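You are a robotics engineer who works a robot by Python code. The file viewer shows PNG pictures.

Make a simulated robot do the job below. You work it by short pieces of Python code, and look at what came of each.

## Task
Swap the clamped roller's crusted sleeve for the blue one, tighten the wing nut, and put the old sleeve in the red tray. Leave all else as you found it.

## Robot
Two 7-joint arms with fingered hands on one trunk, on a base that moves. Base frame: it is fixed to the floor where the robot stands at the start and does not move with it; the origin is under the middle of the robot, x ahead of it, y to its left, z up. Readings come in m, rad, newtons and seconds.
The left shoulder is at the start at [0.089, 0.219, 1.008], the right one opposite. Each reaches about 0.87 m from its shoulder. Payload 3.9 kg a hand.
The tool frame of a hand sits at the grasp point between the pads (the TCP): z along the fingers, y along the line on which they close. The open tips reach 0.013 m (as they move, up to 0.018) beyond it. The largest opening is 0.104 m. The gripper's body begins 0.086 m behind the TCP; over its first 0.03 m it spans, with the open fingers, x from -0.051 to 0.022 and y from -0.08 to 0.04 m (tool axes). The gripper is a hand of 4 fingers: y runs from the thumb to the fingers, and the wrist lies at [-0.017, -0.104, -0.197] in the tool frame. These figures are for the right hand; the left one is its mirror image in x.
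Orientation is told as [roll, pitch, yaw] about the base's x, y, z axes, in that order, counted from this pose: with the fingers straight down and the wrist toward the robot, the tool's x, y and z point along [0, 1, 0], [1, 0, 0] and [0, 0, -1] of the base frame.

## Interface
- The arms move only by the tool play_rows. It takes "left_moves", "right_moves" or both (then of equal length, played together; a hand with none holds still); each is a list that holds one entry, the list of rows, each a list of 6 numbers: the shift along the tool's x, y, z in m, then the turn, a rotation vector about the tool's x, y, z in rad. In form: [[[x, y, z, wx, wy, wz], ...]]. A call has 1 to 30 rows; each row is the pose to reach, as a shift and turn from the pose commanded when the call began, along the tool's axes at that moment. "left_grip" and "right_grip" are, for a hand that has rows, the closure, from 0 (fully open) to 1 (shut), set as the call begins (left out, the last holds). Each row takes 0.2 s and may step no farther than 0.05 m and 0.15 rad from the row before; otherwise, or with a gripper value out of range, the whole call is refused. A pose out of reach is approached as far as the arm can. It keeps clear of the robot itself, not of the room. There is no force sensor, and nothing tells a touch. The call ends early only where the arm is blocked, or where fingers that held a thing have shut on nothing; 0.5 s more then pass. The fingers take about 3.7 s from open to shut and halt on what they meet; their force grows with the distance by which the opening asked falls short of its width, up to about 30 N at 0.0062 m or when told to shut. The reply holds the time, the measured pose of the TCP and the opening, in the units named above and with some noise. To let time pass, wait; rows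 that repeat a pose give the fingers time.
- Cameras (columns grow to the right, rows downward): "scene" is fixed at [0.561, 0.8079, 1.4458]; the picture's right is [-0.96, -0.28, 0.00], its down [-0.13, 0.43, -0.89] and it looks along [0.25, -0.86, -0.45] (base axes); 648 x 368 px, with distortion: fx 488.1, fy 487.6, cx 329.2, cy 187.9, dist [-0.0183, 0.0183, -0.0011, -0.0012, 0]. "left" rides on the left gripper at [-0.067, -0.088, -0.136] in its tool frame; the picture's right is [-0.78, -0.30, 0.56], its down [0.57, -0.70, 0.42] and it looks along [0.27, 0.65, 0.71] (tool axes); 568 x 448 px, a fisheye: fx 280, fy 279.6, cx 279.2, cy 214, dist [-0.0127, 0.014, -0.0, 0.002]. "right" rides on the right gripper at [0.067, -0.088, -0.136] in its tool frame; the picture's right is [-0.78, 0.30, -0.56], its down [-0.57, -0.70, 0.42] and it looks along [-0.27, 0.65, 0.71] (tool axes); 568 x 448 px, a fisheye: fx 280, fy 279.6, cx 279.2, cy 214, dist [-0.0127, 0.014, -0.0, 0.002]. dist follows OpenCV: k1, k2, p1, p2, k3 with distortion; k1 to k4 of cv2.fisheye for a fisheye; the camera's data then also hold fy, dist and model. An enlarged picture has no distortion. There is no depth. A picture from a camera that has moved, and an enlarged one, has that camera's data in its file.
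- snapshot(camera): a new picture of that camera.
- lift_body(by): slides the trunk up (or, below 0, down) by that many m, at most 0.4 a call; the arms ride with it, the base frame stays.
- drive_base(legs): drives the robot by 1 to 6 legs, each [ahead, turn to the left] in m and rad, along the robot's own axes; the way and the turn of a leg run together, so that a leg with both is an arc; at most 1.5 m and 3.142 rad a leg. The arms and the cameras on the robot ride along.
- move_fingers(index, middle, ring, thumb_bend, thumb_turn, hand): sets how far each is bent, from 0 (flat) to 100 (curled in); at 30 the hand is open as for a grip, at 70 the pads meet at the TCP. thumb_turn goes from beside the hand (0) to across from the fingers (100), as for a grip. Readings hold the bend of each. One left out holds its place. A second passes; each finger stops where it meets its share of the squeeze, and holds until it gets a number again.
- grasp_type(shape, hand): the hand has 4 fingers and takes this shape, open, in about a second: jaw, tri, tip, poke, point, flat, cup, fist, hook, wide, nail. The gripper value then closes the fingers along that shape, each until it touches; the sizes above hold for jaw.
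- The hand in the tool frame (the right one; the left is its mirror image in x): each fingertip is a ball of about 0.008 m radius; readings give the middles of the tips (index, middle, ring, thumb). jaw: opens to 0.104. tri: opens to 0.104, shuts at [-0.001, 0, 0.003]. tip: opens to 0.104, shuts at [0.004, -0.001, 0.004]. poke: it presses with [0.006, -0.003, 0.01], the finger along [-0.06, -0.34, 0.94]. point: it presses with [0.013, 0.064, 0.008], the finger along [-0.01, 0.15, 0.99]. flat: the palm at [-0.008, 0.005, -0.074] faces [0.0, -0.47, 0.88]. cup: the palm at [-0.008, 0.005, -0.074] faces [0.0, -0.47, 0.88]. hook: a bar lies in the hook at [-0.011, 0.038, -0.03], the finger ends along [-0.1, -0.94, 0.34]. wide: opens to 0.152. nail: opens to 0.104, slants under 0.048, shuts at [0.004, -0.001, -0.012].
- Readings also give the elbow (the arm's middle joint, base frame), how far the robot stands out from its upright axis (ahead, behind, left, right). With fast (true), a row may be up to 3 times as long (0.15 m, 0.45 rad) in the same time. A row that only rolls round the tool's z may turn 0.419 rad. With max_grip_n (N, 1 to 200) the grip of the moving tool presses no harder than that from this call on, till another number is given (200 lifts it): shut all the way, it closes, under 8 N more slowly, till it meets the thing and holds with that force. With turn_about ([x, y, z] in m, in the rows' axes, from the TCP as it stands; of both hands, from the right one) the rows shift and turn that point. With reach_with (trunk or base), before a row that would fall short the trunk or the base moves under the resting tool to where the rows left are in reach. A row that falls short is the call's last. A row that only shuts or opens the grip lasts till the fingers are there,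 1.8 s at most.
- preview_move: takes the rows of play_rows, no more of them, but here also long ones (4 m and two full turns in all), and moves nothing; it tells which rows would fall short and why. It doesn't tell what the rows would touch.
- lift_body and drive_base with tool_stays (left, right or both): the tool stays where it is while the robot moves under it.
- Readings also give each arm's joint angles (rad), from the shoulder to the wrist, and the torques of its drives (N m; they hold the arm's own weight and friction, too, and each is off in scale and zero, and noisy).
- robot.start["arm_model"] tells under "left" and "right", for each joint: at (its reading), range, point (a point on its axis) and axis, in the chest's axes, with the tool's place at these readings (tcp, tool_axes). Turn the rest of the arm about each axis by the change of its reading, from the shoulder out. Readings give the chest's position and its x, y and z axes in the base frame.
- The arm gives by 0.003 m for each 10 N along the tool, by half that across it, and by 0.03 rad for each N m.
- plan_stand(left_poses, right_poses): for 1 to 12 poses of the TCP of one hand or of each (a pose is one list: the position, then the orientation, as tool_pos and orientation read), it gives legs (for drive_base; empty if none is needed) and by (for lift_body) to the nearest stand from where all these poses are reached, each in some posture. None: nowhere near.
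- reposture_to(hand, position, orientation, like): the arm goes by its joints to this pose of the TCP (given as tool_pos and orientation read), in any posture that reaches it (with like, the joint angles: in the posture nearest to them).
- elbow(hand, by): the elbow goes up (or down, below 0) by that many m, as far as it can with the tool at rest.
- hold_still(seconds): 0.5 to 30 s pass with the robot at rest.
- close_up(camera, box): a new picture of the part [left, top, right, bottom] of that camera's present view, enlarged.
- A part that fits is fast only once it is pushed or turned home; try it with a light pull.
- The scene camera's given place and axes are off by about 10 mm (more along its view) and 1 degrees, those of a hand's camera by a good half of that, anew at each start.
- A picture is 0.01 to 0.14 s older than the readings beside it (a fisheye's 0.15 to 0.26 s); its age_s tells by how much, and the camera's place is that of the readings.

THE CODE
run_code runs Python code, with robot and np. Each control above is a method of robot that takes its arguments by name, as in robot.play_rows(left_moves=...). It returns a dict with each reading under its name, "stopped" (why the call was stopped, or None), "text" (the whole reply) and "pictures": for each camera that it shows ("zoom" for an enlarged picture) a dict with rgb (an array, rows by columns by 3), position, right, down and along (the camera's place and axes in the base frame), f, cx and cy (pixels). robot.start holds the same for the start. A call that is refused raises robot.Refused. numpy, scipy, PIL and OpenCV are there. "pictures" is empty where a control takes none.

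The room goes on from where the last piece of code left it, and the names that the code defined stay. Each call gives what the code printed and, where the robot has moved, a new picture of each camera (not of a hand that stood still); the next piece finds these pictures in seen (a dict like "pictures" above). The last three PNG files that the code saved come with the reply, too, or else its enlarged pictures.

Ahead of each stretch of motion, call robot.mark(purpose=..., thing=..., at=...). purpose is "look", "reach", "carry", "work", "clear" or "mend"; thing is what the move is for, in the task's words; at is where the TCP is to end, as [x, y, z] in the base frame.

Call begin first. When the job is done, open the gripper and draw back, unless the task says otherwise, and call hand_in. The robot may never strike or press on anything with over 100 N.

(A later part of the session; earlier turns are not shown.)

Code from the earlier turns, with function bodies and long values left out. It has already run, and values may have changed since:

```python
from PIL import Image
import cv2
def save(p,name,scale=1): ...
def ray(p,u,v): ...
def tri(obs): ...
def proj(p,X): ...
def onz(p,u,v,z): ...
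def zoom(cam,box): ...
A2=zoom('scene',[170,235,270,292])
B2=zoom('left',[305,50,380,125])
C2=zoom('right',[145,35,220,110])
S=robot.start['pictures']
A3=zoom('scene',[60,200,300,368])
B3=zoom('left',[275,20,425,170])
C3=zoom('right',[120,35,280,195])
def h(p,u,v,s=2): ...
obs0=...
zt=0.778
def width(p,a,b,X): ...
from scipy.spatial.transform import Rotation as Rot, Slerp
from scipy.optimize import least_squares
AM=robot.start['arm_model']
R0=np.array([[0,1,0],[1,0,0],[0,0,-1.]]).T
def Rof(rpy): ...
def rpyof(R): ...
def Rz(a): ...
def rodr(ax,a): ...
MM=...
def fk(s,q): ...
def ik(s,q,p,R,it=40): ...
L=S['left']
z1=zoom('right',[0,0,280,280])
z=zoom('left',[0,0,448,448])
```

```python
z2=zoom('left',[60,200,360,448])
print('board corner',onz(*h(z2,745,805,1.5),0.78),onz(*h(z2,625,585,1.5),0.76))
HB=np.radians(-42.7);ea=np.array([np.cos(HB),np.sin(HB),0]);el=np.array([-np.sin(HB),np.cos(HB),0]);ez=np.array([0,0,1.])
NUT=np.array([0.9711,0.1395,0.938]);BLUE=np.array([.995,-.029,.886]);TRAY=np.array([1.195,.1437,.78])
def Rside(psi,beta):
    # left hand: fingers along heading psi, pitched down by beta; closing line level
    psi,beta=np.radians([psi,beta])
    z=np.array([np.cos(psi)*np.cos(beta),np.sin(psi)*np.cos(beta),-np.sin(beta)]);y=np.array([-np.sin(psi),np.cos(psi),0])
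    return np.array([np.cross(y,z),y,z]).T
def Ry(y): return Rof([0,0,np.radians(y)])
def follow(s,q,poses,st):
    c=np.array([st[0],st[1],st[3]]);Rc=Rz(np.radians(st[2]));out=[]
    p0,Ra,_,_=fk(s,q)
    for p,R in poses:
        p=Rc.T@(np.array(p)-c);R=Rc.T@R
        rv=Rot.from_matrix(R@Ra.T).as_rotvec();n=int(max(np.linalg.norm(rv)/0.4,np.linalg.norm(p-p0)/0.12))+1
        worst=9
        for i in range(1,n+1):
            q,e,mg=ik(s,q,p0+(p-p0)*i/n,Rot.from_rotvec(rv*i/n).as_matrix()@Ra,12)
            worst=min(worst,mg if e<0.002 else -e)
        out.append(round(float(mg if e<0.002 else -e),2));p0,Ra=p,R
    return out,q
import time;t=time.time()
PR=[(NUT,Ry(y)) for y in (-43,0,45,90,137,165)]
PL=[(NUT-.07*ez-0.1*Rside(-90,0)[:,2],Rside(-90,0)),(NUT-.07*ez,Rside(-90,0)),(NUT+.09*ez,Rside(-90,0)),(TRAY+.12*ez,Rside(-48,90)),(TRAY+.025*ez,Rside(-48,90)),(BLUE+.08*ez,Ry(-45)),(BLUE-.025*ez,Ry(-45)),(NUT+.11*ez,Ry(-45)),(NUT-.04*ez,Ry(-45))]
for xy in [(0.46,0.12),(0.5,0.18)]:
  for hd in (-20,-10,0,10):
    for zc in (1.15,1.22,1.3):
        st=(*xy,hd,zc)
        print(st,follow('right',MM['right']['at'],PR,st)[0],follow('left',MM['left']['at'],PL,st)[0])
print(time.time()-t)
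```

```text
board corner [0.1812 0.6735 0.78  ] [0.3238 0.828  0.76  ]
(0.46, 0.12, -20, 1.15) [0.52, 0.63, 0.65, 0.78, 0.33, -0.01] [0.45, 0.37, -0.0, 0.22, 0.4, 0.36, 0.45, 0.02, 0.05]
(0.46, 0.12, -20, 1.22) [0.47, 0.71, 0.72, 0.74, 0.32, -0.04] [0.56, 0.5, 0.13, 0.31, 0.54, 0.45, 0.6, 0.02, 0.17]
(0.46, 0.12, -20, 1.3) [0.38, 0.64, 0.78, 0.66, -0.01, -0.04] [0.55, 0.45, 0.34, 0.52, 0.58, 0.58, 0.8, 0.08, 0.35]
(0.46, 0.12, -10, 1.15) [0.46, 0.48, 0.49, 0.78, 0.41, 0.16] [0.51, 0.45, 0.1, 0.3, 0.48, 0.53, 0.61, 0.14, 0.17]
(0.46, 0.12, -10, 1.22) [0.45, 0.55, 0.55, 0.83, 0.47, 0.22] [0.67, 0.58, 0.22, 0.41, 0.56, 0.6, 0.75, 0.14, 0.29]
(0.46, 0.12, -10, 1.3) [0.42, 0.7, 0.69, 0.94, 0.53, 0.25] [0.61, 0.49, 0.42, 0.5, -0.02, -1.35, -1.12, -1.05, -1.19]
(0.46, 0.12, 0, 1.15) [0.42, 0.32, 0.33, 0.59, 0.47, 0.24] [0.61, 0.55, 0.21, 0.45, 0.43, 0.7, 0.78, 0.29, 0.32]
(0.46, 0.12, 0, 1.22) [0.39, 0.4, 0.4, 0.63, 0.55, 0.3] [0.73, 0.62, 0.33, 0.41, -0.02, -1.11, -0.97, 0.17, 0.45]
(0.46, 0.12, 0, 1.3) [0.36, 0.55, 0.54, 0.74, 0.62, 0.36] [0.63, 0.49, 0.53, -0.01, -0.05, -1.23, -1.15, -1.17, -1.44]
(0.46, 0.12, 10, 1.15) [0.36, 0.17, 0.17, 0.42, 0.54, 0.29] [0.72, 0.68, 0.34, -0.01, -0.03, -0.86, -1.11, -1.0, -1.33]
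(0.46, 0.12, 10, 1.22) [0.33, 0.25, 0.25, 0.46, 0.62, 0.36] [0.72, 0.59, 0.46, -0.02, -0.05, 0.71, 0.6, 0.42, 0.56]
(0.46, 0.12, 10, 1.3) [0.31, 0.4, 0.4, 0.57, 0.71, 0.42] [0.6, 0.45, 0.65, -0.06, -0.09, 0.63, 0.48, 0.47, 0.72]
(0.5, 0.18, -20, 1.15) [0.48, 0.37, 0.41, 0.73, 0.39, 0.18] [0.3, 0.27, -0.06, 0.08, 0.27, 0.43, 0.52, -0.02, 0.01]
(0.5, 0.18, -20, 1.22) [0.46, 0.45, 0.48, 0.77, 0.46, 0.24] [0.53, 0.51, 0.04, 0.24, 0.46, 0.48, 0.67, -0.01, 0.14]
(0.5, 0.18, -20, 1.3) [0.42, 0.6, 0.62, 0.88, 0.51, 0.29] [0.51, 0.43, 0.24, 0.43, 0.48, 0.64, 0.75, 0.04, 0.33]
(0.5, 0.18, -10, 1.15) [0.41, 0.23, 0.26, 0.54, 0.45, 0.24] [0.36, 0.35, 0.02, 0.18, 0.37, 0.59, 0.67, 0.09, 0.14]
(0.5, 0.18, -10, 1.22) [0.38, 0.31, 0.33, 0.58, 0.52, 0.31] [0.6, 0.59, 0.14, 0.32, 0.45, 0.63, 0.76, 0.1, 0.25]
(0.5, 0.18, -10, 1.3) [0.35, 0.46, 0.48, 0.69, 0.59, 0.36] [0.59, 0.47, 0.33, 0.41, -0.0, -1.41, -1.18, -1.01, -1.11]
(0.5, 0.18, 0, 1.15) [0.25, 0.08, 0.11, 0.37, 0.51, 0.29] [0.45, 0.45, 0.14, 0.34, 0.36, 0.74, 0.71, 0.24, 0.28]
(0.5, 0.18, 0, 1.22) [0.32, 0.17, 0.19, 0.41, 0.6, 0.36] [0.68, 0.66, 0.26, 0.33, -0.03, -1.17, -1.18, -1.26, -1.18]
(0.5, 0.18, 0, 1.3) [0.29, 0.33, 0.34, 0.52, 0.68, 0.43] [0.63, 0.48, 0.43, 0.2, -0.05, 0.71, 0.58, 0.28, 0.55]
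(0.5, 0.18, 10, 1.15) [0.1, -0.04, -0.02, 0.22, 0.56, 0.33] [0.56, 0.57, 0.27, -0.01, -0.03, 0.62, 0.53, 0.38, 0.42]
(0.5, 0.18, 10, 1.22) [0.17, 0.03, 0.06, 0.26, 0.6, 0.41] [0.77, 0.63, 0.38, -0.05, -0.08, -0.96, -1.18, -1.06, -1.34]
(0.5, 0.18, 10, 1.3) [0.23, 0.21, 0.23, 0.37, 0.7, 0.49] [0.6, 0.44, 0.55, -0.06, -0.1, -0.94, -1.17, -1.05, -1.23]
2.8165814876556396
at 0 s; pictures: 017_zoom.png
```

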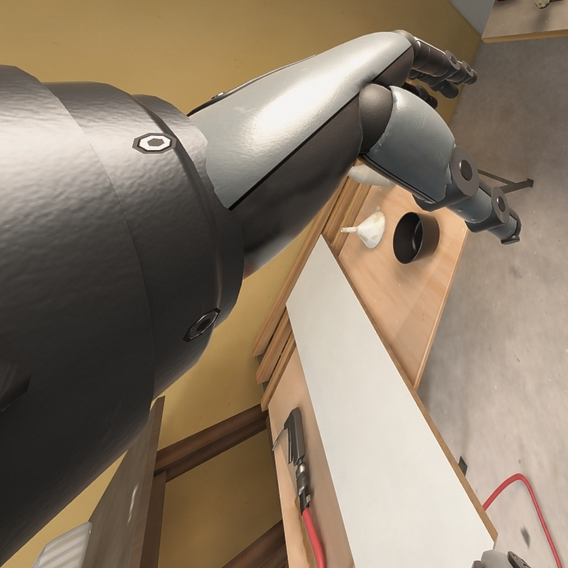

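```python
def arcs(legs):
    x=y=t=0
    for s,a in legs:
        c=s*np.sinc(a/2/np.pi);x+=c*np.cos(t+a/2);y+=c*np.sin(t+a/2);t+=a
    return np.array([x,y,t])
goal=np.array([0.48,0.15,np.radians(-12)])
sol=least_squares(lambda v:arcs([[v[0],v[1]],[v[0],v[2]]])-goal,[0.25,0.6,-0.8]).x
legs=[[float(sol[0]),float(sol[1])],[float(sol[0]),float(sol[2])]];print(legs)
robot.mark(purpose='reach',thing='wing nut',at=[0.958,-0.11,1.147])
r=robot.lift_body(by=0.22,tool_stays='both');print(r['text'])
if not r['stopped']:
    r=robot.drive_base(legs=legs);print(r['text'])
```

```text
[[0.2590028523748571, 0.7097360196702929], [0.2590028523748571, -0.9191755299096125]]
clock: 3.6
left_tool_pos: [0.5108, 0.3276, 1.1385]
left_orientation: [0.0, -0.001, 0.0]
left_gripper_width: 0.1039
left_shape: jaw
left_bend: [30.0, 30.0, 30.0, 30.0, 98.0]
left_fingertips: [[-0.0115, 0.0587, 0.0027], [0.0107, 0.06, 0.004], [0.0355, 0.0605, 0.0007], [0.0004, -0.0595, 0.0008]]
left_joint angles: [0.321, 1.178, 0.138, 2.271, 1.11, -1.67, 0.67]
left_joint torques: [10.13, 9.94, 7.57, 1.47, -0.98, 0.62, 0.01]
left_elbow: [0.1645, 0.4858, 1.1251]
right_tool_pos: [0.5224, -0.1541, 1.145]
right_orientation: [-0.001, 0.0, 0.001]
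right_gripper_width: 0.1039
right_shape: jaw
right_bend: [30.0, 30.0, 30.0, 30.0, 98.0]
right_fingertips: [[0.0121, 0.0589, 0.0025], [-0.0111, 0.0603, 0.0047], [-0.0344, 0.0604, 0.0], [-0.0002, -0.0606, 0.0003]]
right_joint angles: [0.965, 1.201, -0.59, 2.334, 1.096, -1.662, 1.18]
right_joint torques: [16.98, 6.73, 8.31, -0.77, -0.98, 0.43, -0.02]
right_elbow: [0.2607, -0.4535, 1.1979]
trunk travel left (down, up): [-0.669, 0.271]
robot x, y, heading: [0.0013, 0.0025, 0.001]
stands out: [0.599, 0.242, 0.566, 0.525]
chest position: [0.0001, 0.0001, 1.2128]
chest axes: [[1.0, 0.0, -0.0001], [0.0, 1.0, -0.0001], [0.0001, 0.0001, 1.0]]
clock: 8.7
left_tool_pos: [1.0478, 0.3644, 1.1388]
left_orientation: [0.002, 0.002, -0.207]
left_gripper_width: 0.1039
left_shape: jaw
left_bend: [30.0, 30.0, 30.0, 30.0, 98.0]
left_fingertips: [[-0.0115, 0.0587, 0.0027], [0.0107, 0.06, 0.004], [0.0355, 0.0605, 0.0007], [0.0004, -0.0595, 0.0008]]
left_joint angles: [0.326, 1.18, 0.138, 2.269, 1.114, -1.672, 0.67]
left_joint torques: [11.08, 9.8, 7.38, 1.25, -1.0, 0.6, 0.0]
left_elbow: [0.7389, 0.5934, 1.1252]
right_tool_pos: [0.9606, -0.1088, 1.146]
right_orientation: [0.0, -0.001, -0.209]
right_gripper_width: 0.1039
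right_shape: jaw
right_bend: [30.0, 30.0, 30.0, 30.0, 98.0]
right_fingertips: [[0.0121, 0.0589, 0.0025], [-0.0111, 0.0603, 0.0047], [-0.0344, 0.0604, 0.0], [-0.0002, -0.0606, 0.0003]]
right_joint angles: [0.967, 1.201, -0.588, 2.334, 1.098, -1.665, 1.182]
right_joint torques: [17.31, 5.96, 8.52, -0.99, -0.94, 0.45, -0.07]
right_elbow: [0.6411, -0.3454, 1.2001]
trunk travel left (down, up): [-0.666, 0.274]
robot x, y, heading: [0.4813, 0.1502, -0.208]
stands out: [0.6, 0.235, 0.565, 0.525]
chest position: [0.4813, 0.1497, 1.2127]
chest axes: [[0.9786, -0.2055, -0.0007], [0.2055, 0.9786, 0.0002], [0.0007, -0.0004, 1.0]]
at 9 s; pictures: scene, right, left
```

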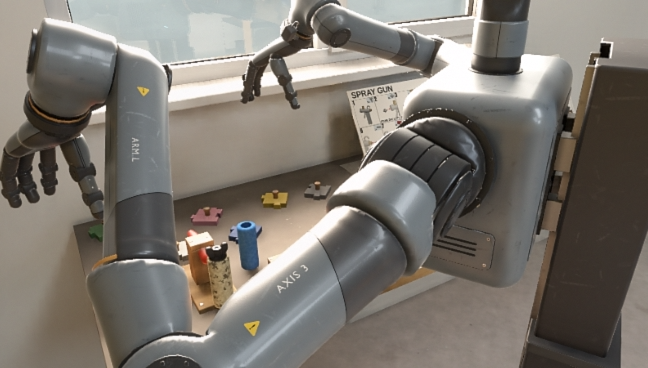

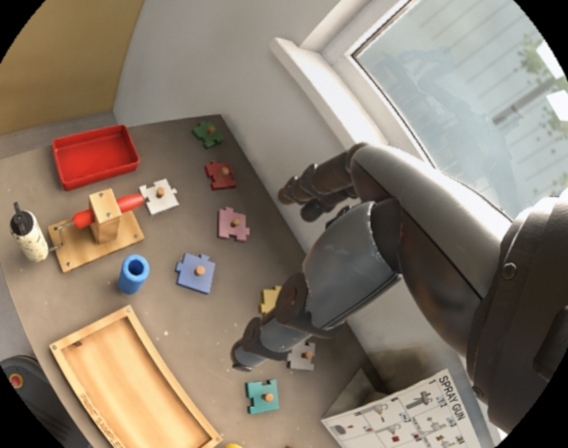

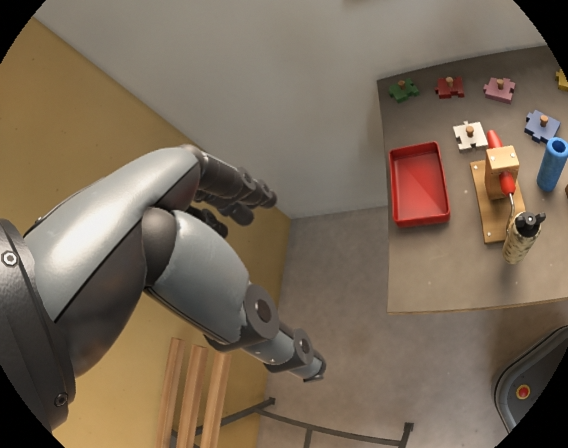

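```python
from PIL import ImageDraw
FE={k:tri(o)[0] for k,o in obs0.items()}
FE['b3']=onz(*h(A3,659,306),0.789);FE['b4']=onz(*h(B3,652,529),0.789)
PATCH={}
def montage(items,name,W=110,sc=2,cols=5,box=95):
    tiles=[];snaps={}
    for cam,k in items:
        if cam not in snaps: snaps[cam]=robot.snapshot(camera=cam)['pictures'][cam]
        p=snaps[cam];H_,W_=p['rgb'].shape[:2];X=FE[k]
        if (X-p['position'])@p['along']<=0.02: continue
        u,v=proj(p,X)
        if not(5<u<W_-5 and 5<v<H_-5): continue
        l=np.clip(u-box/2,0,W_-box);t=np.clip(v-box/2,0,H_-box)
        z=zoom(cam,[l,t,l+box,t+box]);u,v=proj(z,X);x0=int(round(u))-W//2;y0=int(round(v))-W//2
        im=Image.fromarray(z['rgb']).crop((x0,y0,x0+W,y0+W)).resize((W*sc,W*sc),Image.BICUBIC)
        i=len(tiles);ox,oy=(i%cols)*W*sc,(i//cols)*W*sc
        PATCH[(cam,k)]=(z,x0,y0,ox,oy,sc)
        ImageDraw.Draw(im).text((3,3),cam+' '+k,fill=(0,255,0));tiles.append((im,ox,oy))
    M=Image.new('RGB',(cols*W*sc,((len(tiles)-1)//cols+1)*W*sc))
    for im,ox,oy in tiles:M.paste(im,(ox,oy))
    M.save(name)
def pick(cam,k,u,v):
    z,x0,y0,ox,oy,sc=PATCH[(cam,k)]
    return (z,x0+(u-ox+.5)/sc-.5,y0+(v-oy+.5)/sc-.5)
montage([(c,k) for c in ('right','left') for k in ('nut','s1','s2','b1','b2','b3','b4','t1','t2','blue','green','spot1','spot5')],'m.png')
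for i in range(3):
    s=robot.snapshot(camera='left');print(s['pictures']['left']['position'],s['pictures']['left']['along'],[k for k in s])
print({a:b for a,b in PATCH[('right','nut')][0].items() if a!='rgb'})
```

```text
[0.9491 0.3174 1.2756] [ 0.6879  0.1277 -0.7145] ['stopped', 'text', 'taken', 'pictures']
[0.9491 0.3174 1.2756] [ 0.6879  0.1277 -0.7145] ['stopped', 'text', 'taken', 'pictures']
[0.9491 0.3174 1.2756] [ 0.6879  0.1277 -0.7145] ['stopped', 'text', 'taken', 'pictures']
{'position': array([ 0.8865, -0.0262,  1.2816]), 'right': array([ 0.1305, -0.8198,  0.5576]), 'down': array([-0.8042, -0.4165, -0.4241]), 'along': array([ 0.5799, -0.3931, -0.7136]), 'f': 714.5, 'cx': 1122.3, 'cy': 253.0, 'age_s': 0.24}
at 9 s; pictures: m.png
```

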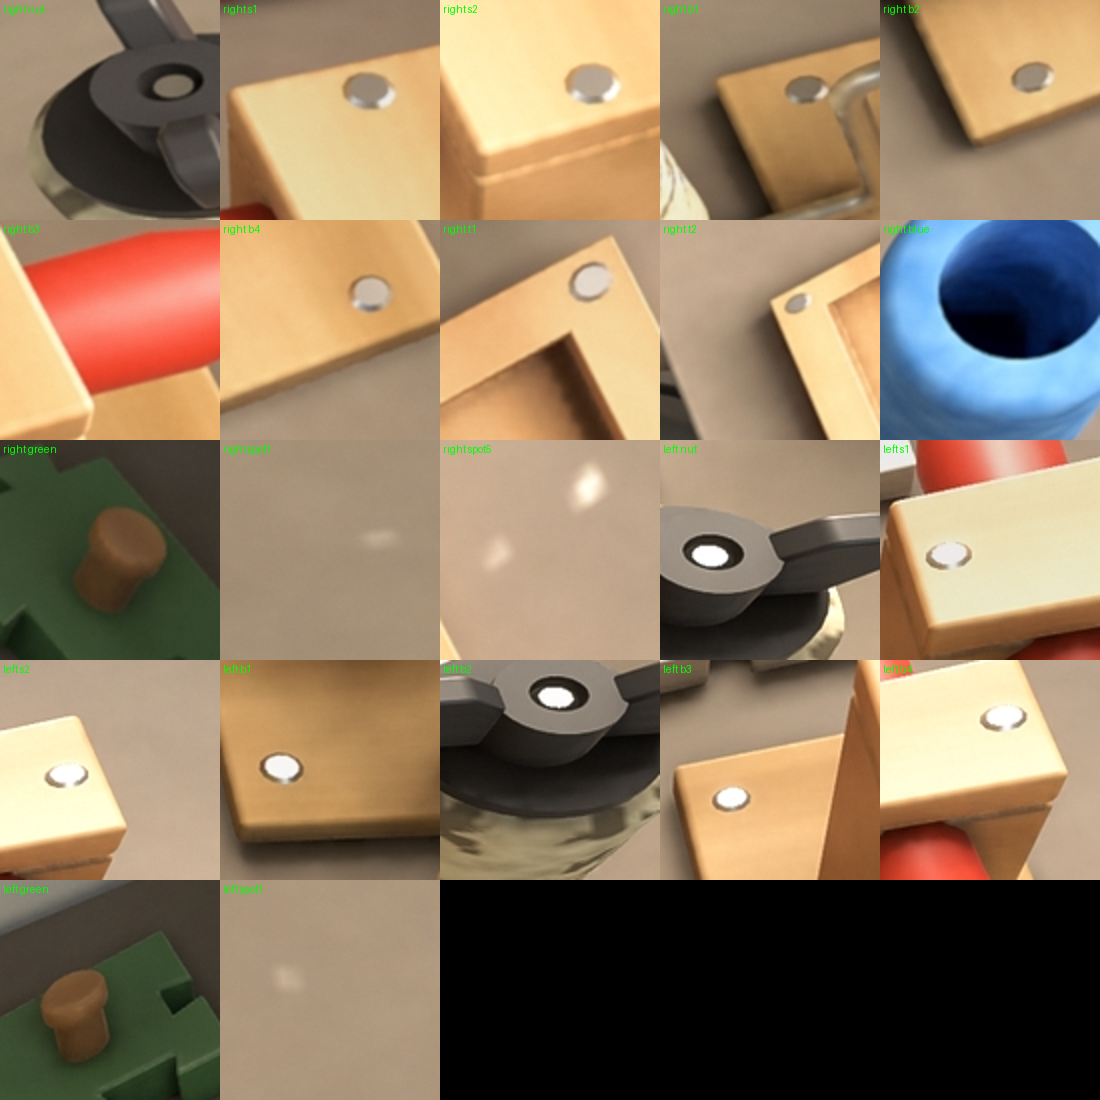

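```python
OBS=[]
def camname(p):
    if np.linalg.norm(p['position']-S['scene']['position'])<1e-3: return 'scene'
    return 'left' if np.linalg.norm(p['position']-S['left']['position'])<1e-3 else 'right'
for k,o in obs0.items():
    if k.startswith('tray'): continue
    for p,u,v in o: OBS.append((camname(p),k,p,u,v))
OBS+= [('scene','b3',*h(A3,659,306)),('left','b4',*h(B3,652,529))]
def add(cam,d):
    for k,(u,v) in d.items(): OBS.append((cam,k,*pick(cam,k,u,v)))
add('right',dict(nut=(171,82),s1=(369,88),s2=(593,81),b1=(805,89),b2=(1032,76),b4=(370,293),t1=(591,281),t2=(797,303),blue=(1022,287),green=(128,536),spot1=(378,539),spot5=(588,486)))
add('left',dict(nut=(713,551),s1=(949,554),s2=(67,774),b1=(282,767),b3=(731,797),green=(75,990),spot1=(288,978)))
CAL={c:np.zeros(6) for c in ('scene','left','right')}
def cor(cam,p,cal=None):
    c=(cal or CAL)[cam];M=np.array([p['right'],p['down'],p['along']]).T
    q=dict(p);q['position']=p['position']+M@c[:3];M=M@Rot.from_rotvec(c[3:]).as_matrix()
    q['right'],q['down'],q['along']=M.T;return q
def BA(verbose=True):
    global CAL
    keys=[k for k in dict.fromkeys(o[1] for o in OBS) if sum(o[1]==k for o in OBS)>1];cams=list(CAL)
    O=[o for o in OBS if o[1] in keys]
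    Ms=np.array([np.array([o[2]['right'],o[2]['down'],o[2]['along']]).T for o in O]);Ps=np.array([o[2]['position'] for o in O])
    Ds=np.array([M.T@ray(*o[2:])[1] for M,o in zip(Ms,O)]);ci=[cams.index(o[0]) for o in O];ki=[keys.index(o[1]) for o in O]
    pri=np.r_[[.01]*3,[.015]*3,([.005]*3+[.008]*3)*2]
    def res(x):
        c=x[:18].reshape(3,6)[ci];X=x[18:].reshape(-1,3)[ki]
        d=np.einsum('nji,nj->ni',Ms,X-Ps)-c[:,:3];d=Rot.from_rotvec(-c[:,3:]).apply(d);n=np.linalg.norm(d,axis=1)[:,None]
        return np.r_[((d/n-Ds)/np.hypot(0.0006,0.00015/n)).ravel(),x[:18]/pri]
    s=least_squares(res,np.r_[np.concatenate([CAL[c] for c in cams]),np.concatenate([FE[k] for k in keys])],loss='soft_l1')
    cov=np.linalg.inv(s.jac.T@s.jac);sd=np.sqrt(np.diag(cov))
    for i,c in enumerate(cams): CAL[c]=s.x[6*i:6*i+6];print(c,CAL[c],sd[6*i:6*i+6])
    for i,k in enumerate(keys):
        FE[k]=s.x[18+3*i:21+3*i]
        if verbose: print(k,FE[k],sd[18+3*i:21+3*i])
    e=np.linalg.norm(s.fun[:-18].reshape(-1,3),axis=1);print('rms',np.sqrt((e**2).mean()),[(O[i][0],O[i][1],round(e[i],1)) for i in np.argsort(-e)[:4]])
BA()
ST=r
def pose(s,st=None):
    st=st or ST;return np.array(st[s+'_tool_pos']),Rof(st[s+'_orientation'])
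CMD={s:pose(s) for s in ('left','right')}
def torows(s,poses):
    p0,Ra=CMD[s];return [[float(x) for x in np.r_[Ra.T@(p-p0),Rot.from_matrix(Ra.T@R).as_rotvec()]] for p,R in poses]
def seg(a,b,n,ease=True):
    rv=Rot.from_matrix(b[1]@a[1].T).as_rotvec();out=[]
    for i in range(1,n+1):
        t=i/n
        if ease: t=0.5*t+0.5*(3*t*t-2*t**3)
        out.append((a[0]+(np.array(b[0])-a[0])*t,Rot.from_rotvec(rv*t).as_matrix()@a[1]))
    return out
def preview(**kw):
    r=robot.preview_move(**{s+'_moves':[torows(s,P)] for s,P in kw.items()});print(r['text']);return r
NUT=FE['nut'].copy()
RL=Rside(-90,10)
PLw=(NUT+np.array([0,0.16,-0.035]),RL)
PRw=(NUT+np.array([0,0,0.07]),Ry(-43))
preview(left=seg(CMD['left'],PLw,14),right=seg(CMD['right'],PRw,14))
preview(right=[PRw,(NUT,Ry(-43))]+[(NUT,Ry(y)) for y in (0,45,90,137,160)]);
```

```text
scene [ 0.007   0.0008 -0.0042 -0.011  -0.0098  0.0065] [0.0051 0.0053 0.0049 0.0053 0.0027 0.0025]
left [-0.0006 -0.0033  0.0024 -0.0056 -0.0011  0.003 ] [0.0037 0.004  0.0038 0.002  0.004  0.0037]
right [-0.0005  0.002  -0.0018 -0.0031  0.0031  0.0082] [0.0036 0.0034 0.0037 0.0016 0.0038 0.0036]
spot1 [1.0616 0.2736 0.765 ] [0.004  0.0046 0.0039]
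spot2 [0.9415 0.1659 0.765 ] [0.0038 0.0044 0.004 ]
spot3 [0.9098 0.099  0.7653] [0.0037 0.0043 0.004 ]
spot4 [0.9912 0.0055 0.7636] [0.0036 0.0042 0.0042]
spot5 [ 0.9412 -0.1213  0.764 ] [0.0034 0.0039 0.0044]
corner [1.0789 0.3646 0.7637] [0.0047 0.0049 0.0043]
corner_far [ 1.5451 -0.0668  0.7603] [0.0051 0.0045 0.0049]
s1 [1.0881 0.0655 0.8776] [0.0036 0.0039 0.004 ]
s2 [1.0633 0.0389 0.8777] [0.0036 0.0039 0.004 ]
b1 [1.0363 0.1371 0.7761] [0.0038 0.0043 0.004 ]
b2 [0.9882 0.0852 0.7768] [0.0037 0.0042 0.004 ]
t1 [ 0.9556 -0.0434  0.7839] [0.0035 0.004  0.0042]
t2 [0.8474 0.0571 0.7855] [0.0036 0.0042 0.004 ]
green [ 1.4309 -0.0637  0.7958] [0.0038 0.004  0.0044]
blue [ 1.0046 -0.031   0.8752] [0.0035 0.0038 0.0041]
nut [0.9793 0.1405 0.9303] [0.0037 0.0039 0.0038]
b3 [1.1401 0.0418 0.7761] [0.0037 0.0043 0.0045]
b4 [ 1.0914 -0.0109  0.7756] [0.0036 0.0041 0.0043]
rms 0.8394133284409555 [('left', 'spot1', np.float64(2.2)), ('right', 'green', np.float64(2.1)), ('right', 'nut', np.float64(1.9)), ('scene', 'blue', np.float64(1.7))]
every row is in reach
left fingertips at the last pose, as now bent (base frame): [[1.038, 0.296, 0.908], [1.039, 0.299, 0.885], [1.039, 0.307, 0.862], [0.919, 0.3, 0.896]]
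right fingertips at the last pose, as now bent (base frame): [[1.028, 0.11, 0.997], [1.013, 0.092, 0.996], [0.997, 0.075, 1.0], [0.933, 0.182, 0.999]]
every row is in reach
right fingertips at the last pose, as now bent (base frame): [[0.917, 0.15, 0.927], [0.924, 0.172, 0.926], [0.932, 0.194, 0.93], [1.033, 0.121, 0.929]]
at 9 s; pictures: scene
```

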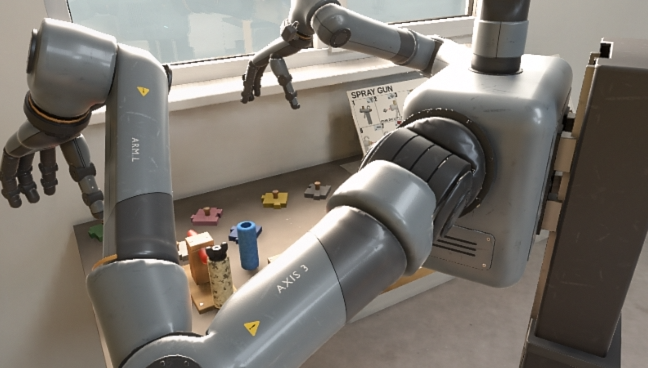

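```python
LOG=[]
def brief(r,sides=('left','right')):
    print('t',r['clock'],'stopped',r['stopped'])
    for s in sides:
        print(' ',s,r[s+'_tool_pos'],np.degrees(r[s+'_orientation']).round(1),'w',r[s+'_gripper_width'],'bend',r[s+'_bend'],'\n   tips',r[s+'_fingertips'],'\n   q',r[s+'_joint angles'],'tau',r[s+'_joint torques'])
def play(left=None,right=None,quiet=False,**kw):
    global ST
    mv={s:P for s,P in (('left',left),('right',right)) if P is not None}
    r=robot.play_rows(**{s+'_moves':[torows(s,P)] for s,P in mv.items()},**kw);ST=r;LOG.append({k:v for k,v in r.items() if k!='pictures'})
    for s,P in mv.items():
        CMD[s]=(np.array(P[-1][0]),P[-1][1])
        if r['stopped']: CMD[s]=pose(s)
    if r['stopped']: print(r['text'])
    elif not quiet: brief(r,list(mv))
    return r
# exact camera-to-tool rotation/offset from the start, to read tool poses off the camera data
MOUNT={}
for s in ('left','right'):
    p=robot.snapshot(camera=s)['pictures'][s];print(s,p['position'])
    sg=1 if s=='right' else -1
    M=np.array([S[s]['right'],S[s]['down'],S[s]['along']]).T
    MOUNT[s]=(np.array([sg*0.067,-0.088,-0.136]),Rot.from_matrix(R0.T@M).as_matrix())
def campose(s,p=None):
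    p=p or robot.snapshot(camera=s)['pictures'][s]
    R=Rot.from_matrix(np.array([p['right'],p['down'],p['along']]).T).as_matrix()@MOUNT[s][1].T
    return p['position']-R@MOUNT[s][0],R
for s in ('left','right'):
    CMD[s]=campose(s);print(CMD[s][0],rpyof(CMD[s][1]),pose(s)[0])
robot.mark(purpose='reach',thing='wing nut',at=[float(x) for x in PRw[0]])
r=robot.grasp_type(shape='tri',hand='right')
r=play(left=seg(CMD['left'],PLw,16),right=seg(CMD['right'],PRw,16),right_grip=0.48,left_grip=0.28)
for s in ('left','right'):
    p,R=campose(s);print(s,p-CMD[s][0],Rot.from_matrix(R@CMD[s][1].T).as_rotvec())
```

```text
left [0.9491 0.3174 1.2756]
right [ 0.8865 -0.0262  1.2816]
[1.049  0.3653 1.1397] [ 0.002   0.0001 -0.2059] [1.0478 0.3644 1.1388]
[ 0.9589 -0.1101  1.1458] [-0.002  -0.0007 -0.2067] [ 0.9606 -0.1088  1.146 ]
t 13.3 stopped None
  left [0.9787, 0.3009, 0.8951] [-80.2   0.3   0.1] w 0.075 bend [41.0, 41.0, 41.0, 41.0, 99.0] 
   tips [[-0.0115, 0.0454, 0.004], [0.0108, 0.0448, 0.0033], [0.0339, 0.0461, -0.0005], [0.0003, -0.0461, 0.0031]] 
   q [-0.365, 0.222, 0.326, 2.012, 1.644, -1.047, 0.175] tau [4.68, 5.4, 3.09, 7.91, 0.64, 0.24, -0.07]
  right [0.9801, 0.1437, 1.0003] [  0.1   0.1 -42.9] w 0.0529 bend [49.0, 49.0, 95.0, 51.0, 100.0] 
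   tips [[0.0091, 0.0348, 0.0035], [-0.0113, 0.0357, 0.0037], [-0.03, -0.0076, -0.0541], [-0.0007, -0.0352, 0.0034]] 
   q [1.627, 0.408, -1.504, 1.883, 1.121, -1.78, 2.335] tau [19.86, 6.0, 8.79, -0.83, -1.05, -0.17, -0.02]
left [-0.0006  0.     -0.0002] [-0.0038  0.0036  0.0019]
right [-0.0001  0.003   0.0015] [-0.0002  0.0005  0.0031]
at 13 s; pictures: scene, right, left
```

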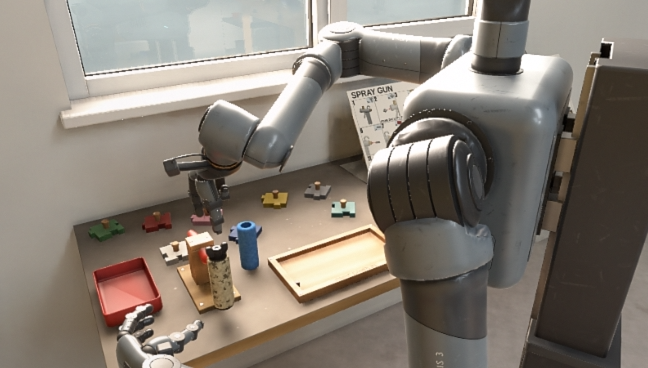

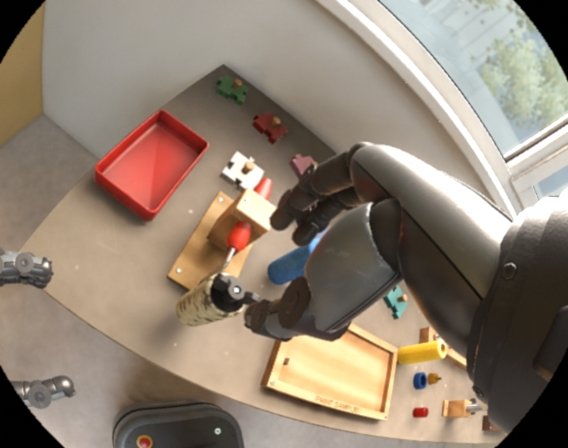

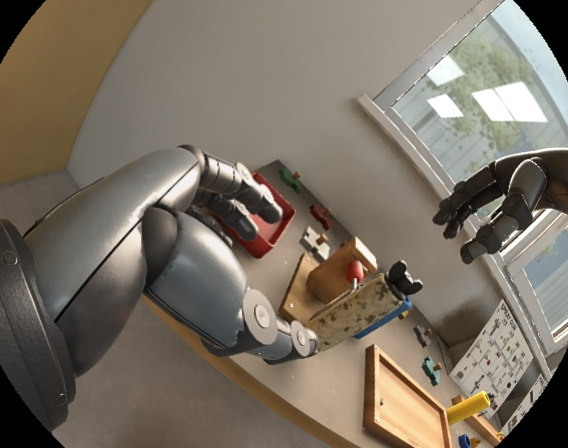

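```python
montage([('right',k) for k in ('nut','s1','s2','b1','b2','b3','t2','green','spot1','spot2','spot3','corner_far')]+[('left',k) for k in ('nut','s1','s2','b1','b3','t1','t2','green','spot2','spot3','corner_far')]+[('scene',k) for k in ('nut','b2')],'m.png')
for s in ('left','right'):
    p,R=campose(s);print(s,p-CMD[s][0],Rot.from_matrix(R@CMD[s][1].T).as_rotvec())
def view(cam,X,half=0.04,size=600,up=ez):
    # upright, calibrated virtual picture centred on the world point X
    p=cor(cam,robot.snapshot(camera=cam)['pictures'][cam]);H_,W_=p['rgb'].shape[:2]
    al=X-p['position'];D=np.linalg.norm(al);al=al/D;ri=np.cross(al,up);ri/=np.linalg.norm(ri);dn=np.cross(al,ri)
    c=np.array([proj(p,X+half*(i*ri+j*dn)) for i in(-1,1) for j in(-1,1)])
    lo=np.maximum(c.min(0),0);hi=np.minimum(c.max(0),[W_,H_])
    raw=zoom(cam,[*lo,*hi]);z=cor(cam,raw)
    f=size/2*D/half;c0=(size-1)/2
    Kz=np.array([[z['f'],0,z['cx']],[0,z['f'],z['cy']],[0,0,1]]);Kv=np.array([[f,0,c0],[0,f,c0],[0,0,1]])
    Hm=Kv@np.array([ri,dn,al])@np.linalg.inv(np.array([z['right'],z['down'],z['along']]))@np.linalg.inv(Kz)
    return dict(rgb=cv2.warpPerspective(z['rgb'],Hm,(size,size),flags=cv2.INTER_CUBIC),position=z['position'],right=ri,down=dn,along=al,f=f,cx=c0,cy=c0,raw=raw,H=Hm)
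def views(X,half=0.04,cams=('scene','right','left'),name='v.png',size=520):
    V={c:view(c,X,half,size) for c in cams}
    Image.fromarray(np.hstack([V[c]['rgb'] for c in cams])).save(name);return V
V=views(NUT,0.032)
V2=views(NUT+0.06*ez,0.09,name='v2.png')
```

```text
left [-0.0006  0.     -0.0002] [-0.0038  0.0036  0.0019]
right [-0.0001  0.003   0.0015] [-0.0002  0.0005  0.0031]
at 13 s; pictures: m.png, v.png, v2.png
```

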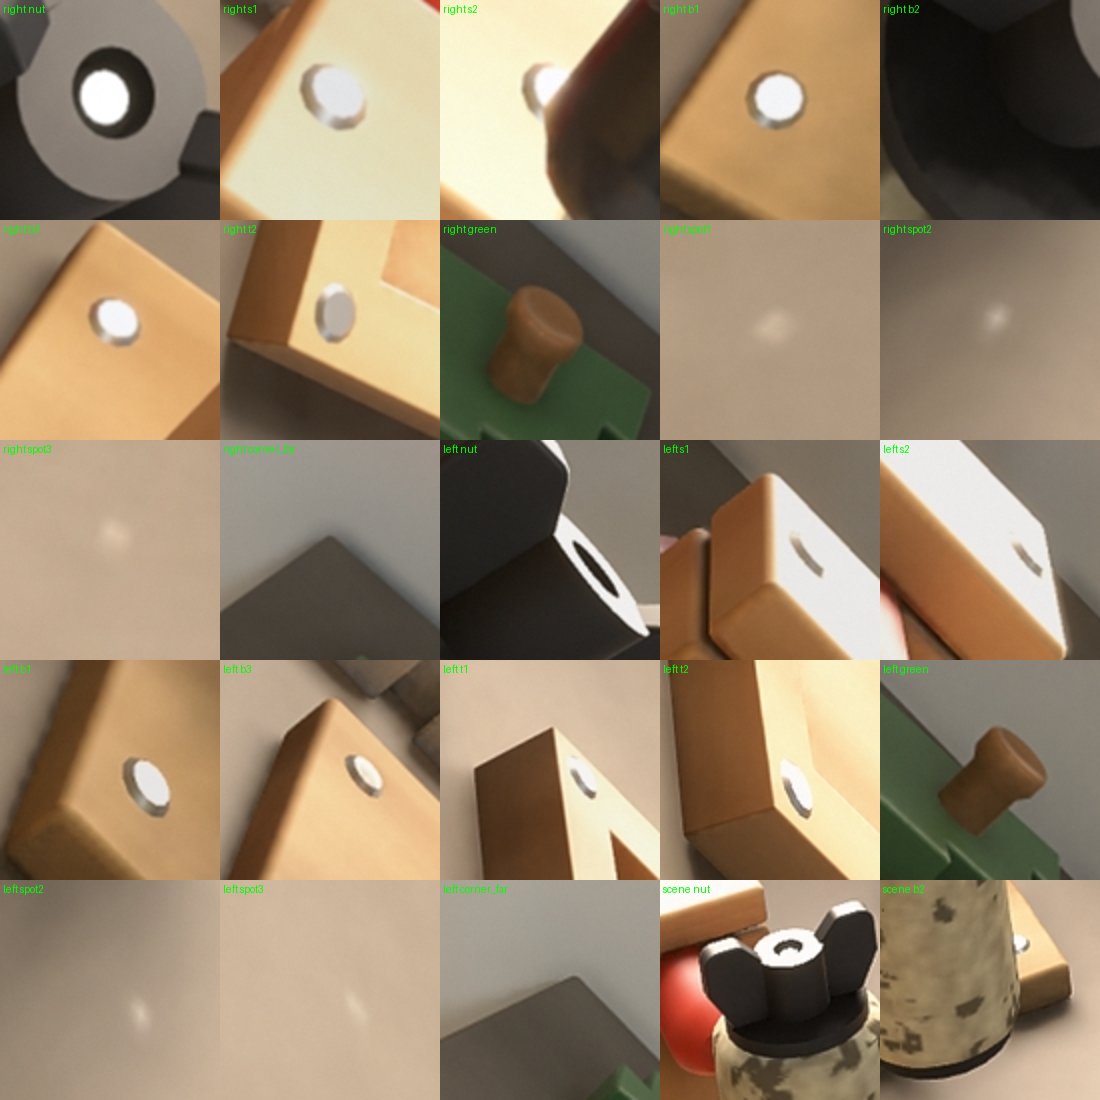

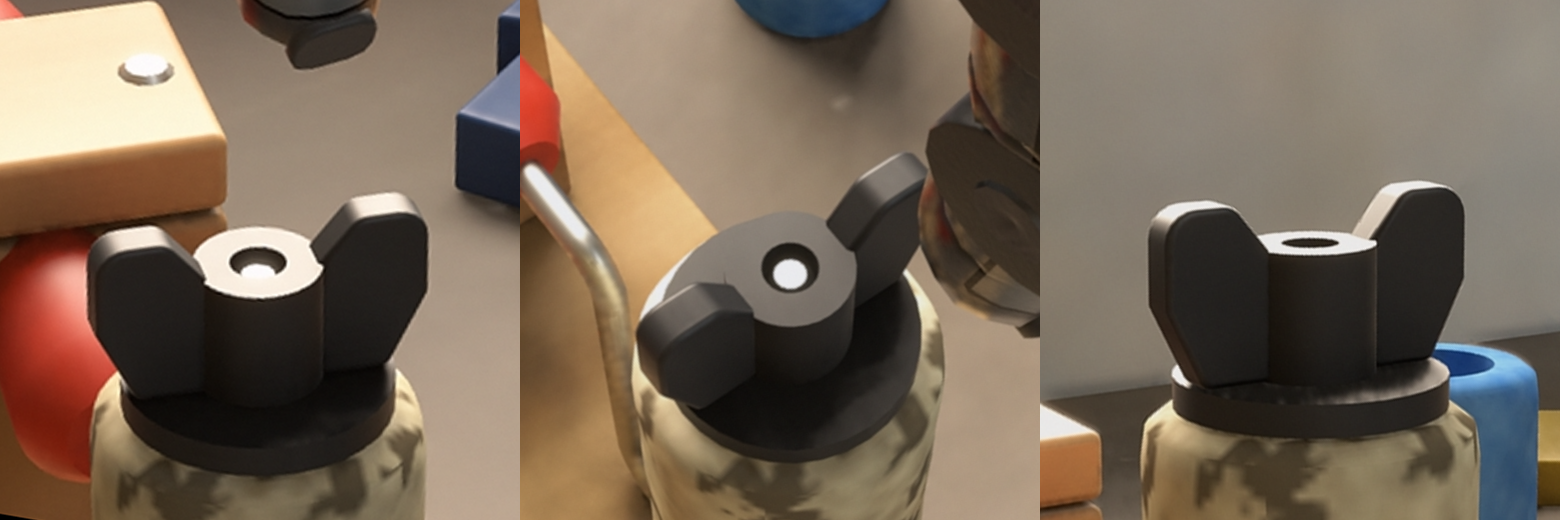

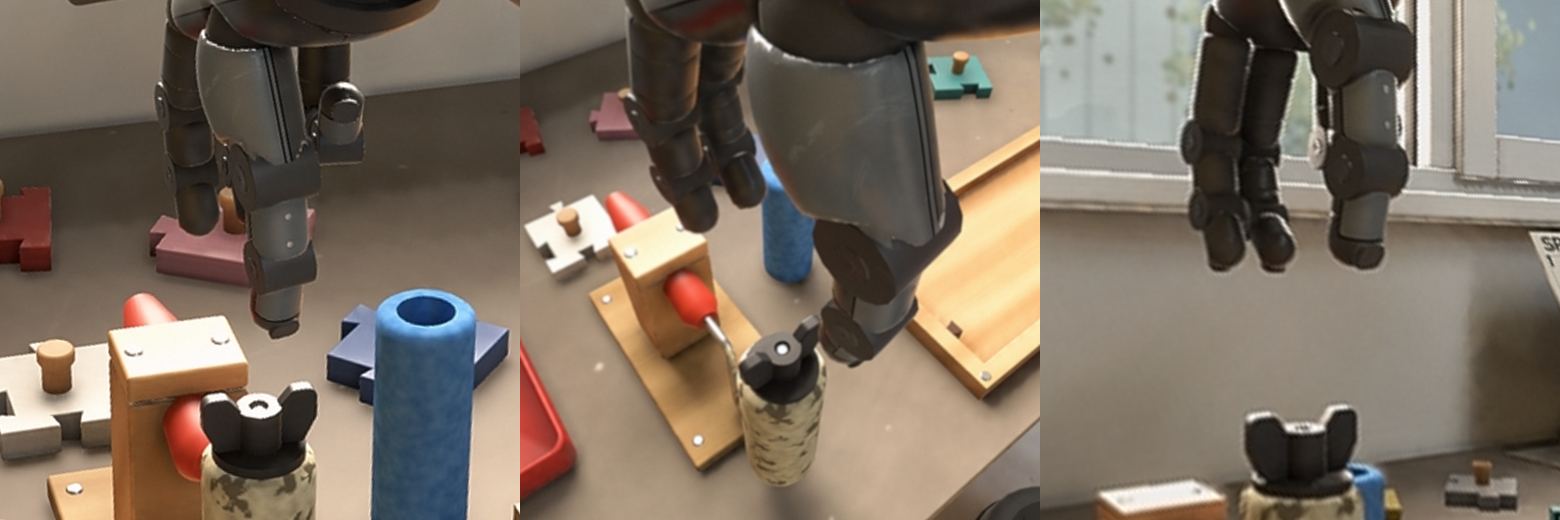

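```python
add('right',dict(nut=(113,92),s1=(336,94),b1=(778,98),b3=(116,320),t2=(337,313),green=(545,322),spot1=(774,327),spot2=(995,319),spot3=(114,537),corner_far=(330,535)))
add('left',dict(nut=(596,569),s1=(811,550),s2=(1031,549),b1=(148,786),b3=(366,775),t1=(585,776),t2=(798,789),green=(1021,757),spot2=(140,1015),spot3=(357,1011),corner_far=(577,976)))
add('scene',dict(nut=(788,946)))
def vraw(V,c,u,v,cams=('scene','right','left')):
    u=u-list(V).index(c)*V[c]['rgb'].shape[1];x=np.linalg.inv(V[c]['H'])@[u,v,1];return V[c]['raw'],x[0]/x[2],x[1]/x[2]
def vo(V,c,u,v):
    p,u,v=vraw(V,c,u,v);return cor(c,p),u,v
BA()
NUT=FE['nut'].copy()
w1=tri([vo(V,'scene',130,235),vo(V,'right',692,303),vo(V,'left',1192,205)]);w2=tri([vo(V,'scene',380,203),vo(V,'right',893,170),vo(V,'left',1418,184)])
print(w1,w2,np.degrees(np.arctan2(*(w1[0]-w2[0])[1::-1])))
def zat(o,xy,r=0):
    p,d=ray(*o);dh=np.linalg.norm(d[:2]);t=((xy[:2]-p[:2])@d[:2]/dh-r)/dh;return p+t*d
print('hub base',zat(vo(V,'left',1311,383),NUT,.008),'flange top',zat(vo(V,'left',1311,404),NUT,.017),'flange bot',zat(vo(V,'left',1311,437),NUT,.017))
print('hub dia',116/520*.064,'bore',56/520*.064)
pr,Rr=campose('right')
for t in ST['right_fingertips']:
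    X=pr+Rr@t
    print([ (lambda x:(x[:2]/x[2]+[i*520,0]).round())(V2[c]['H']@np.r_[proj(cor(c,V2[c]['raw']),X),1]) for i,c in enumerate(V2)])
```

```text
scene [ 0.0054  0.0059 -0.0078 -0.0039 -0.0081  0.0083] [0.0022 0.0027 0.0021 0.0027 0.0018 0.0018]
left [-0.0024 -0.0039  0.0021 -0.0039  0.0001  0.0013] [0.0008 0.0006 0.0009 0.0009 0.0016 0.0014]
right [-0.0003 -0.0009 -0.0042 -0.0038  0.0056  0.0051] [0.0009 0.0008 0.0006 0.0006 0.0018 0.0011]
spot1 [1.0623 0.2738 0.767 ] [0.0009 0.0006 0.0008]
spot2 [0.9415 0.1665 0.7672] [0.0008 0.0006 0.0006]
spot3 [0.9097 0.0997 0.7676] [0.0008 0.0006 0.0007]
spot4 [0.991  0.0058 0.7674] [0.0011 0.0006 0.001 ]
spot5 [ 0.9417 -0.1211  0.7677] [0.0009 0.0007 0.0009]
corner [1.0776 0.3638 0.7671] [0.0021 0.0009 0.0016]
corner_far [ 1.5447 -0.0679  0.7666] [0.0021 0.0015 0.0011]
s1 [1.0883 0.0657 0.8811] [0.0007 0.0004 0.0005]
s2 [1.0636 0.0393 0.8812] [0.0008 0.0005 0.0006]
b1 [1.0366 0.137  0.779 ] [0.0008 0.0006 0.0006]
b2 [0.9887 0.0853 0.7798] [0.001  0.0006 0.0009]
t1 [ 0.9557 -0.0431  0.788 ] [0.0009 0.0006 0.0007]
t2 [0.8473 0.0574 0.7882] [0.0009 0.0006 0.0007]
green [ 1.4285 -0.063   0.8014] [0.0009 0.0006 0.0007]
blue [ 1.0051 -0.0305  0.8784] [0.0008 0.0005 0.0007]
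nut [0.9796 0.1412 0.9325] [0.0008 0.0005 0.0005]
b3 [1.1402 0.0407 0.7791] [0.0008 0.0008 0.0008]
b4 [ 1.0918 -0.0108  0.7791] [0.001  0.0006 0.0011]
rms 1.5331755402919505 [('left', 'nut', np.float64(3.8)), ('left', 'b3', np.float64(3.4)), ('left', 'green', np.float64(3.3)), ('right', 'green', np.float64(3.2))]
(array([0.9904, 0.1521, 0.9383]), [0.0008, 0.0012, 0.0004]) (array([0.9689, 0.129 , 0.9382]), [0.0007, 0.0005, 0.0003]) 47.05705897123998
hub base [0.9769 0.1487 0.9164] flange top [0.9743 0.1574 0.916 ] flange bot [0.9743 0.1574 0.9121]
hub dia 0.014276923076923078 bore 0.006892307692307693
[array([207., 204.]), array([705., 208.]), array([1233.,  239.])]
[array([262., 197.]), array([750., 184.]), array([1280.,  241.])]
[array([349.,  96.]), array([892.,  88.]), array([1385.,   76.])]
[array([286., 297.]), array([854., 328.]), array([1361.,  231.])]
at 13 s; pictures: none, as the robot has not moved
```

```python
AX=np.array([0.9796,0.1410,0.]);OFF=np.array([-0.001,-0.0008,0.]);ZG=0.9298
def nutpose(yaw,z):
    R=Ry(yaw);return AX+z*ez-R@OFF,R
def err(s):
    p,R=campose(s);print(s,'err',p-CMD[s][0],Rot.from_matrix(R@CMD[s][1].T).as_rotvec())
CMD['right']=(CMD['right'][0]+np.array([0.0002,0.0028,0.001]),CMD['right'][1])
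tg=nutpose(-43,ZG)
robot.mark(purpose='reach',thing='wing nut',at=[float(x) for x in tg[0]])
r=play(right=seg(CMD['right'],tg,6));err('right');err('left')
V=views(NUT,0.055)
```

```text
t 14.8 stopped None
  right [0.9808, 0.1416, 0.929] [  0.1   0.1 -42.9] w 0.0529 bend [49.0, 49.0, 95.0, 51.0, 100.0] 
   tips [[0.0091, 0.0348, 0.0035], [-0.0113, 0.0357, 0.0037], [-0.03, -0.0076, -0.0541], [-0.0007, -0.0352, 0.0034]] 
   q [1.548, 0.356, -1.632, 1.829, 1.014, -1.684, 2.382] tau [21.37, 5.44, 9.01, -0.44, -0.88, -0.33, -0.04]
right err [-0.0008 -0.0008 -0.0006] [0.     0.0009 0.0009]
left err [-0.0001 -0.0011  0.0003] [-0.0003  0.0021 -0.0015]
at 15 s; pictures: scene, right, v.png
```

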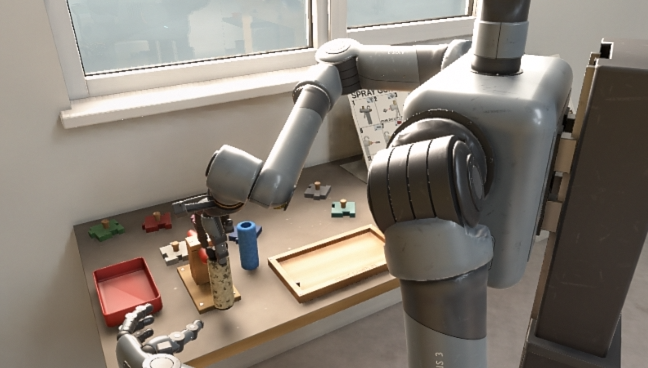

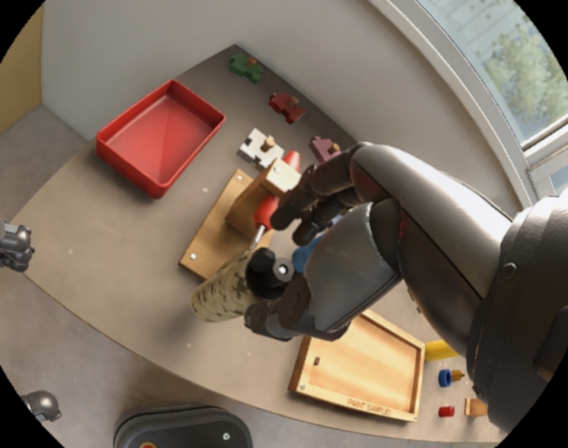

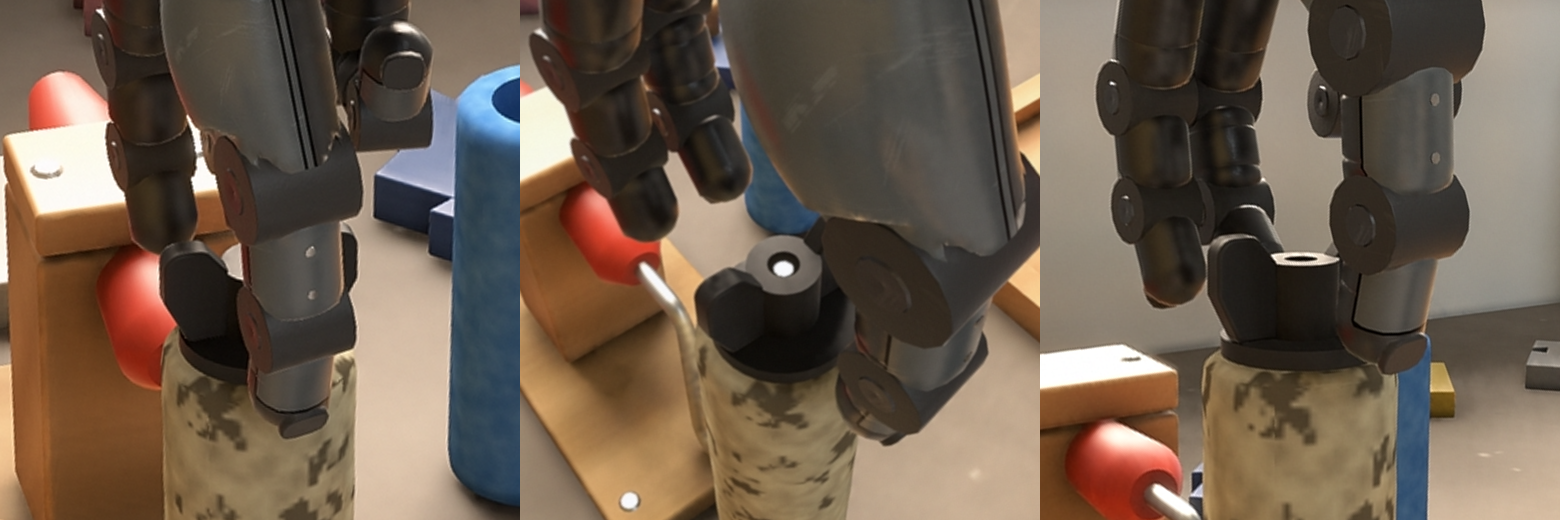

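```python
montage([('right',k) for k in ('nut','s1','b1','b3','t2','green','spot1','spot2','spot3','corner_far')]+[('left',k) for k in ('nut','s1','b1','b3','t1','t2','green','spot2','spot3','corner_far')]+[('scene',k) for k in ('s1','b1','b3','t1','t2')],'m.png')
```

```text
at 15 s; pictures: m.png
```

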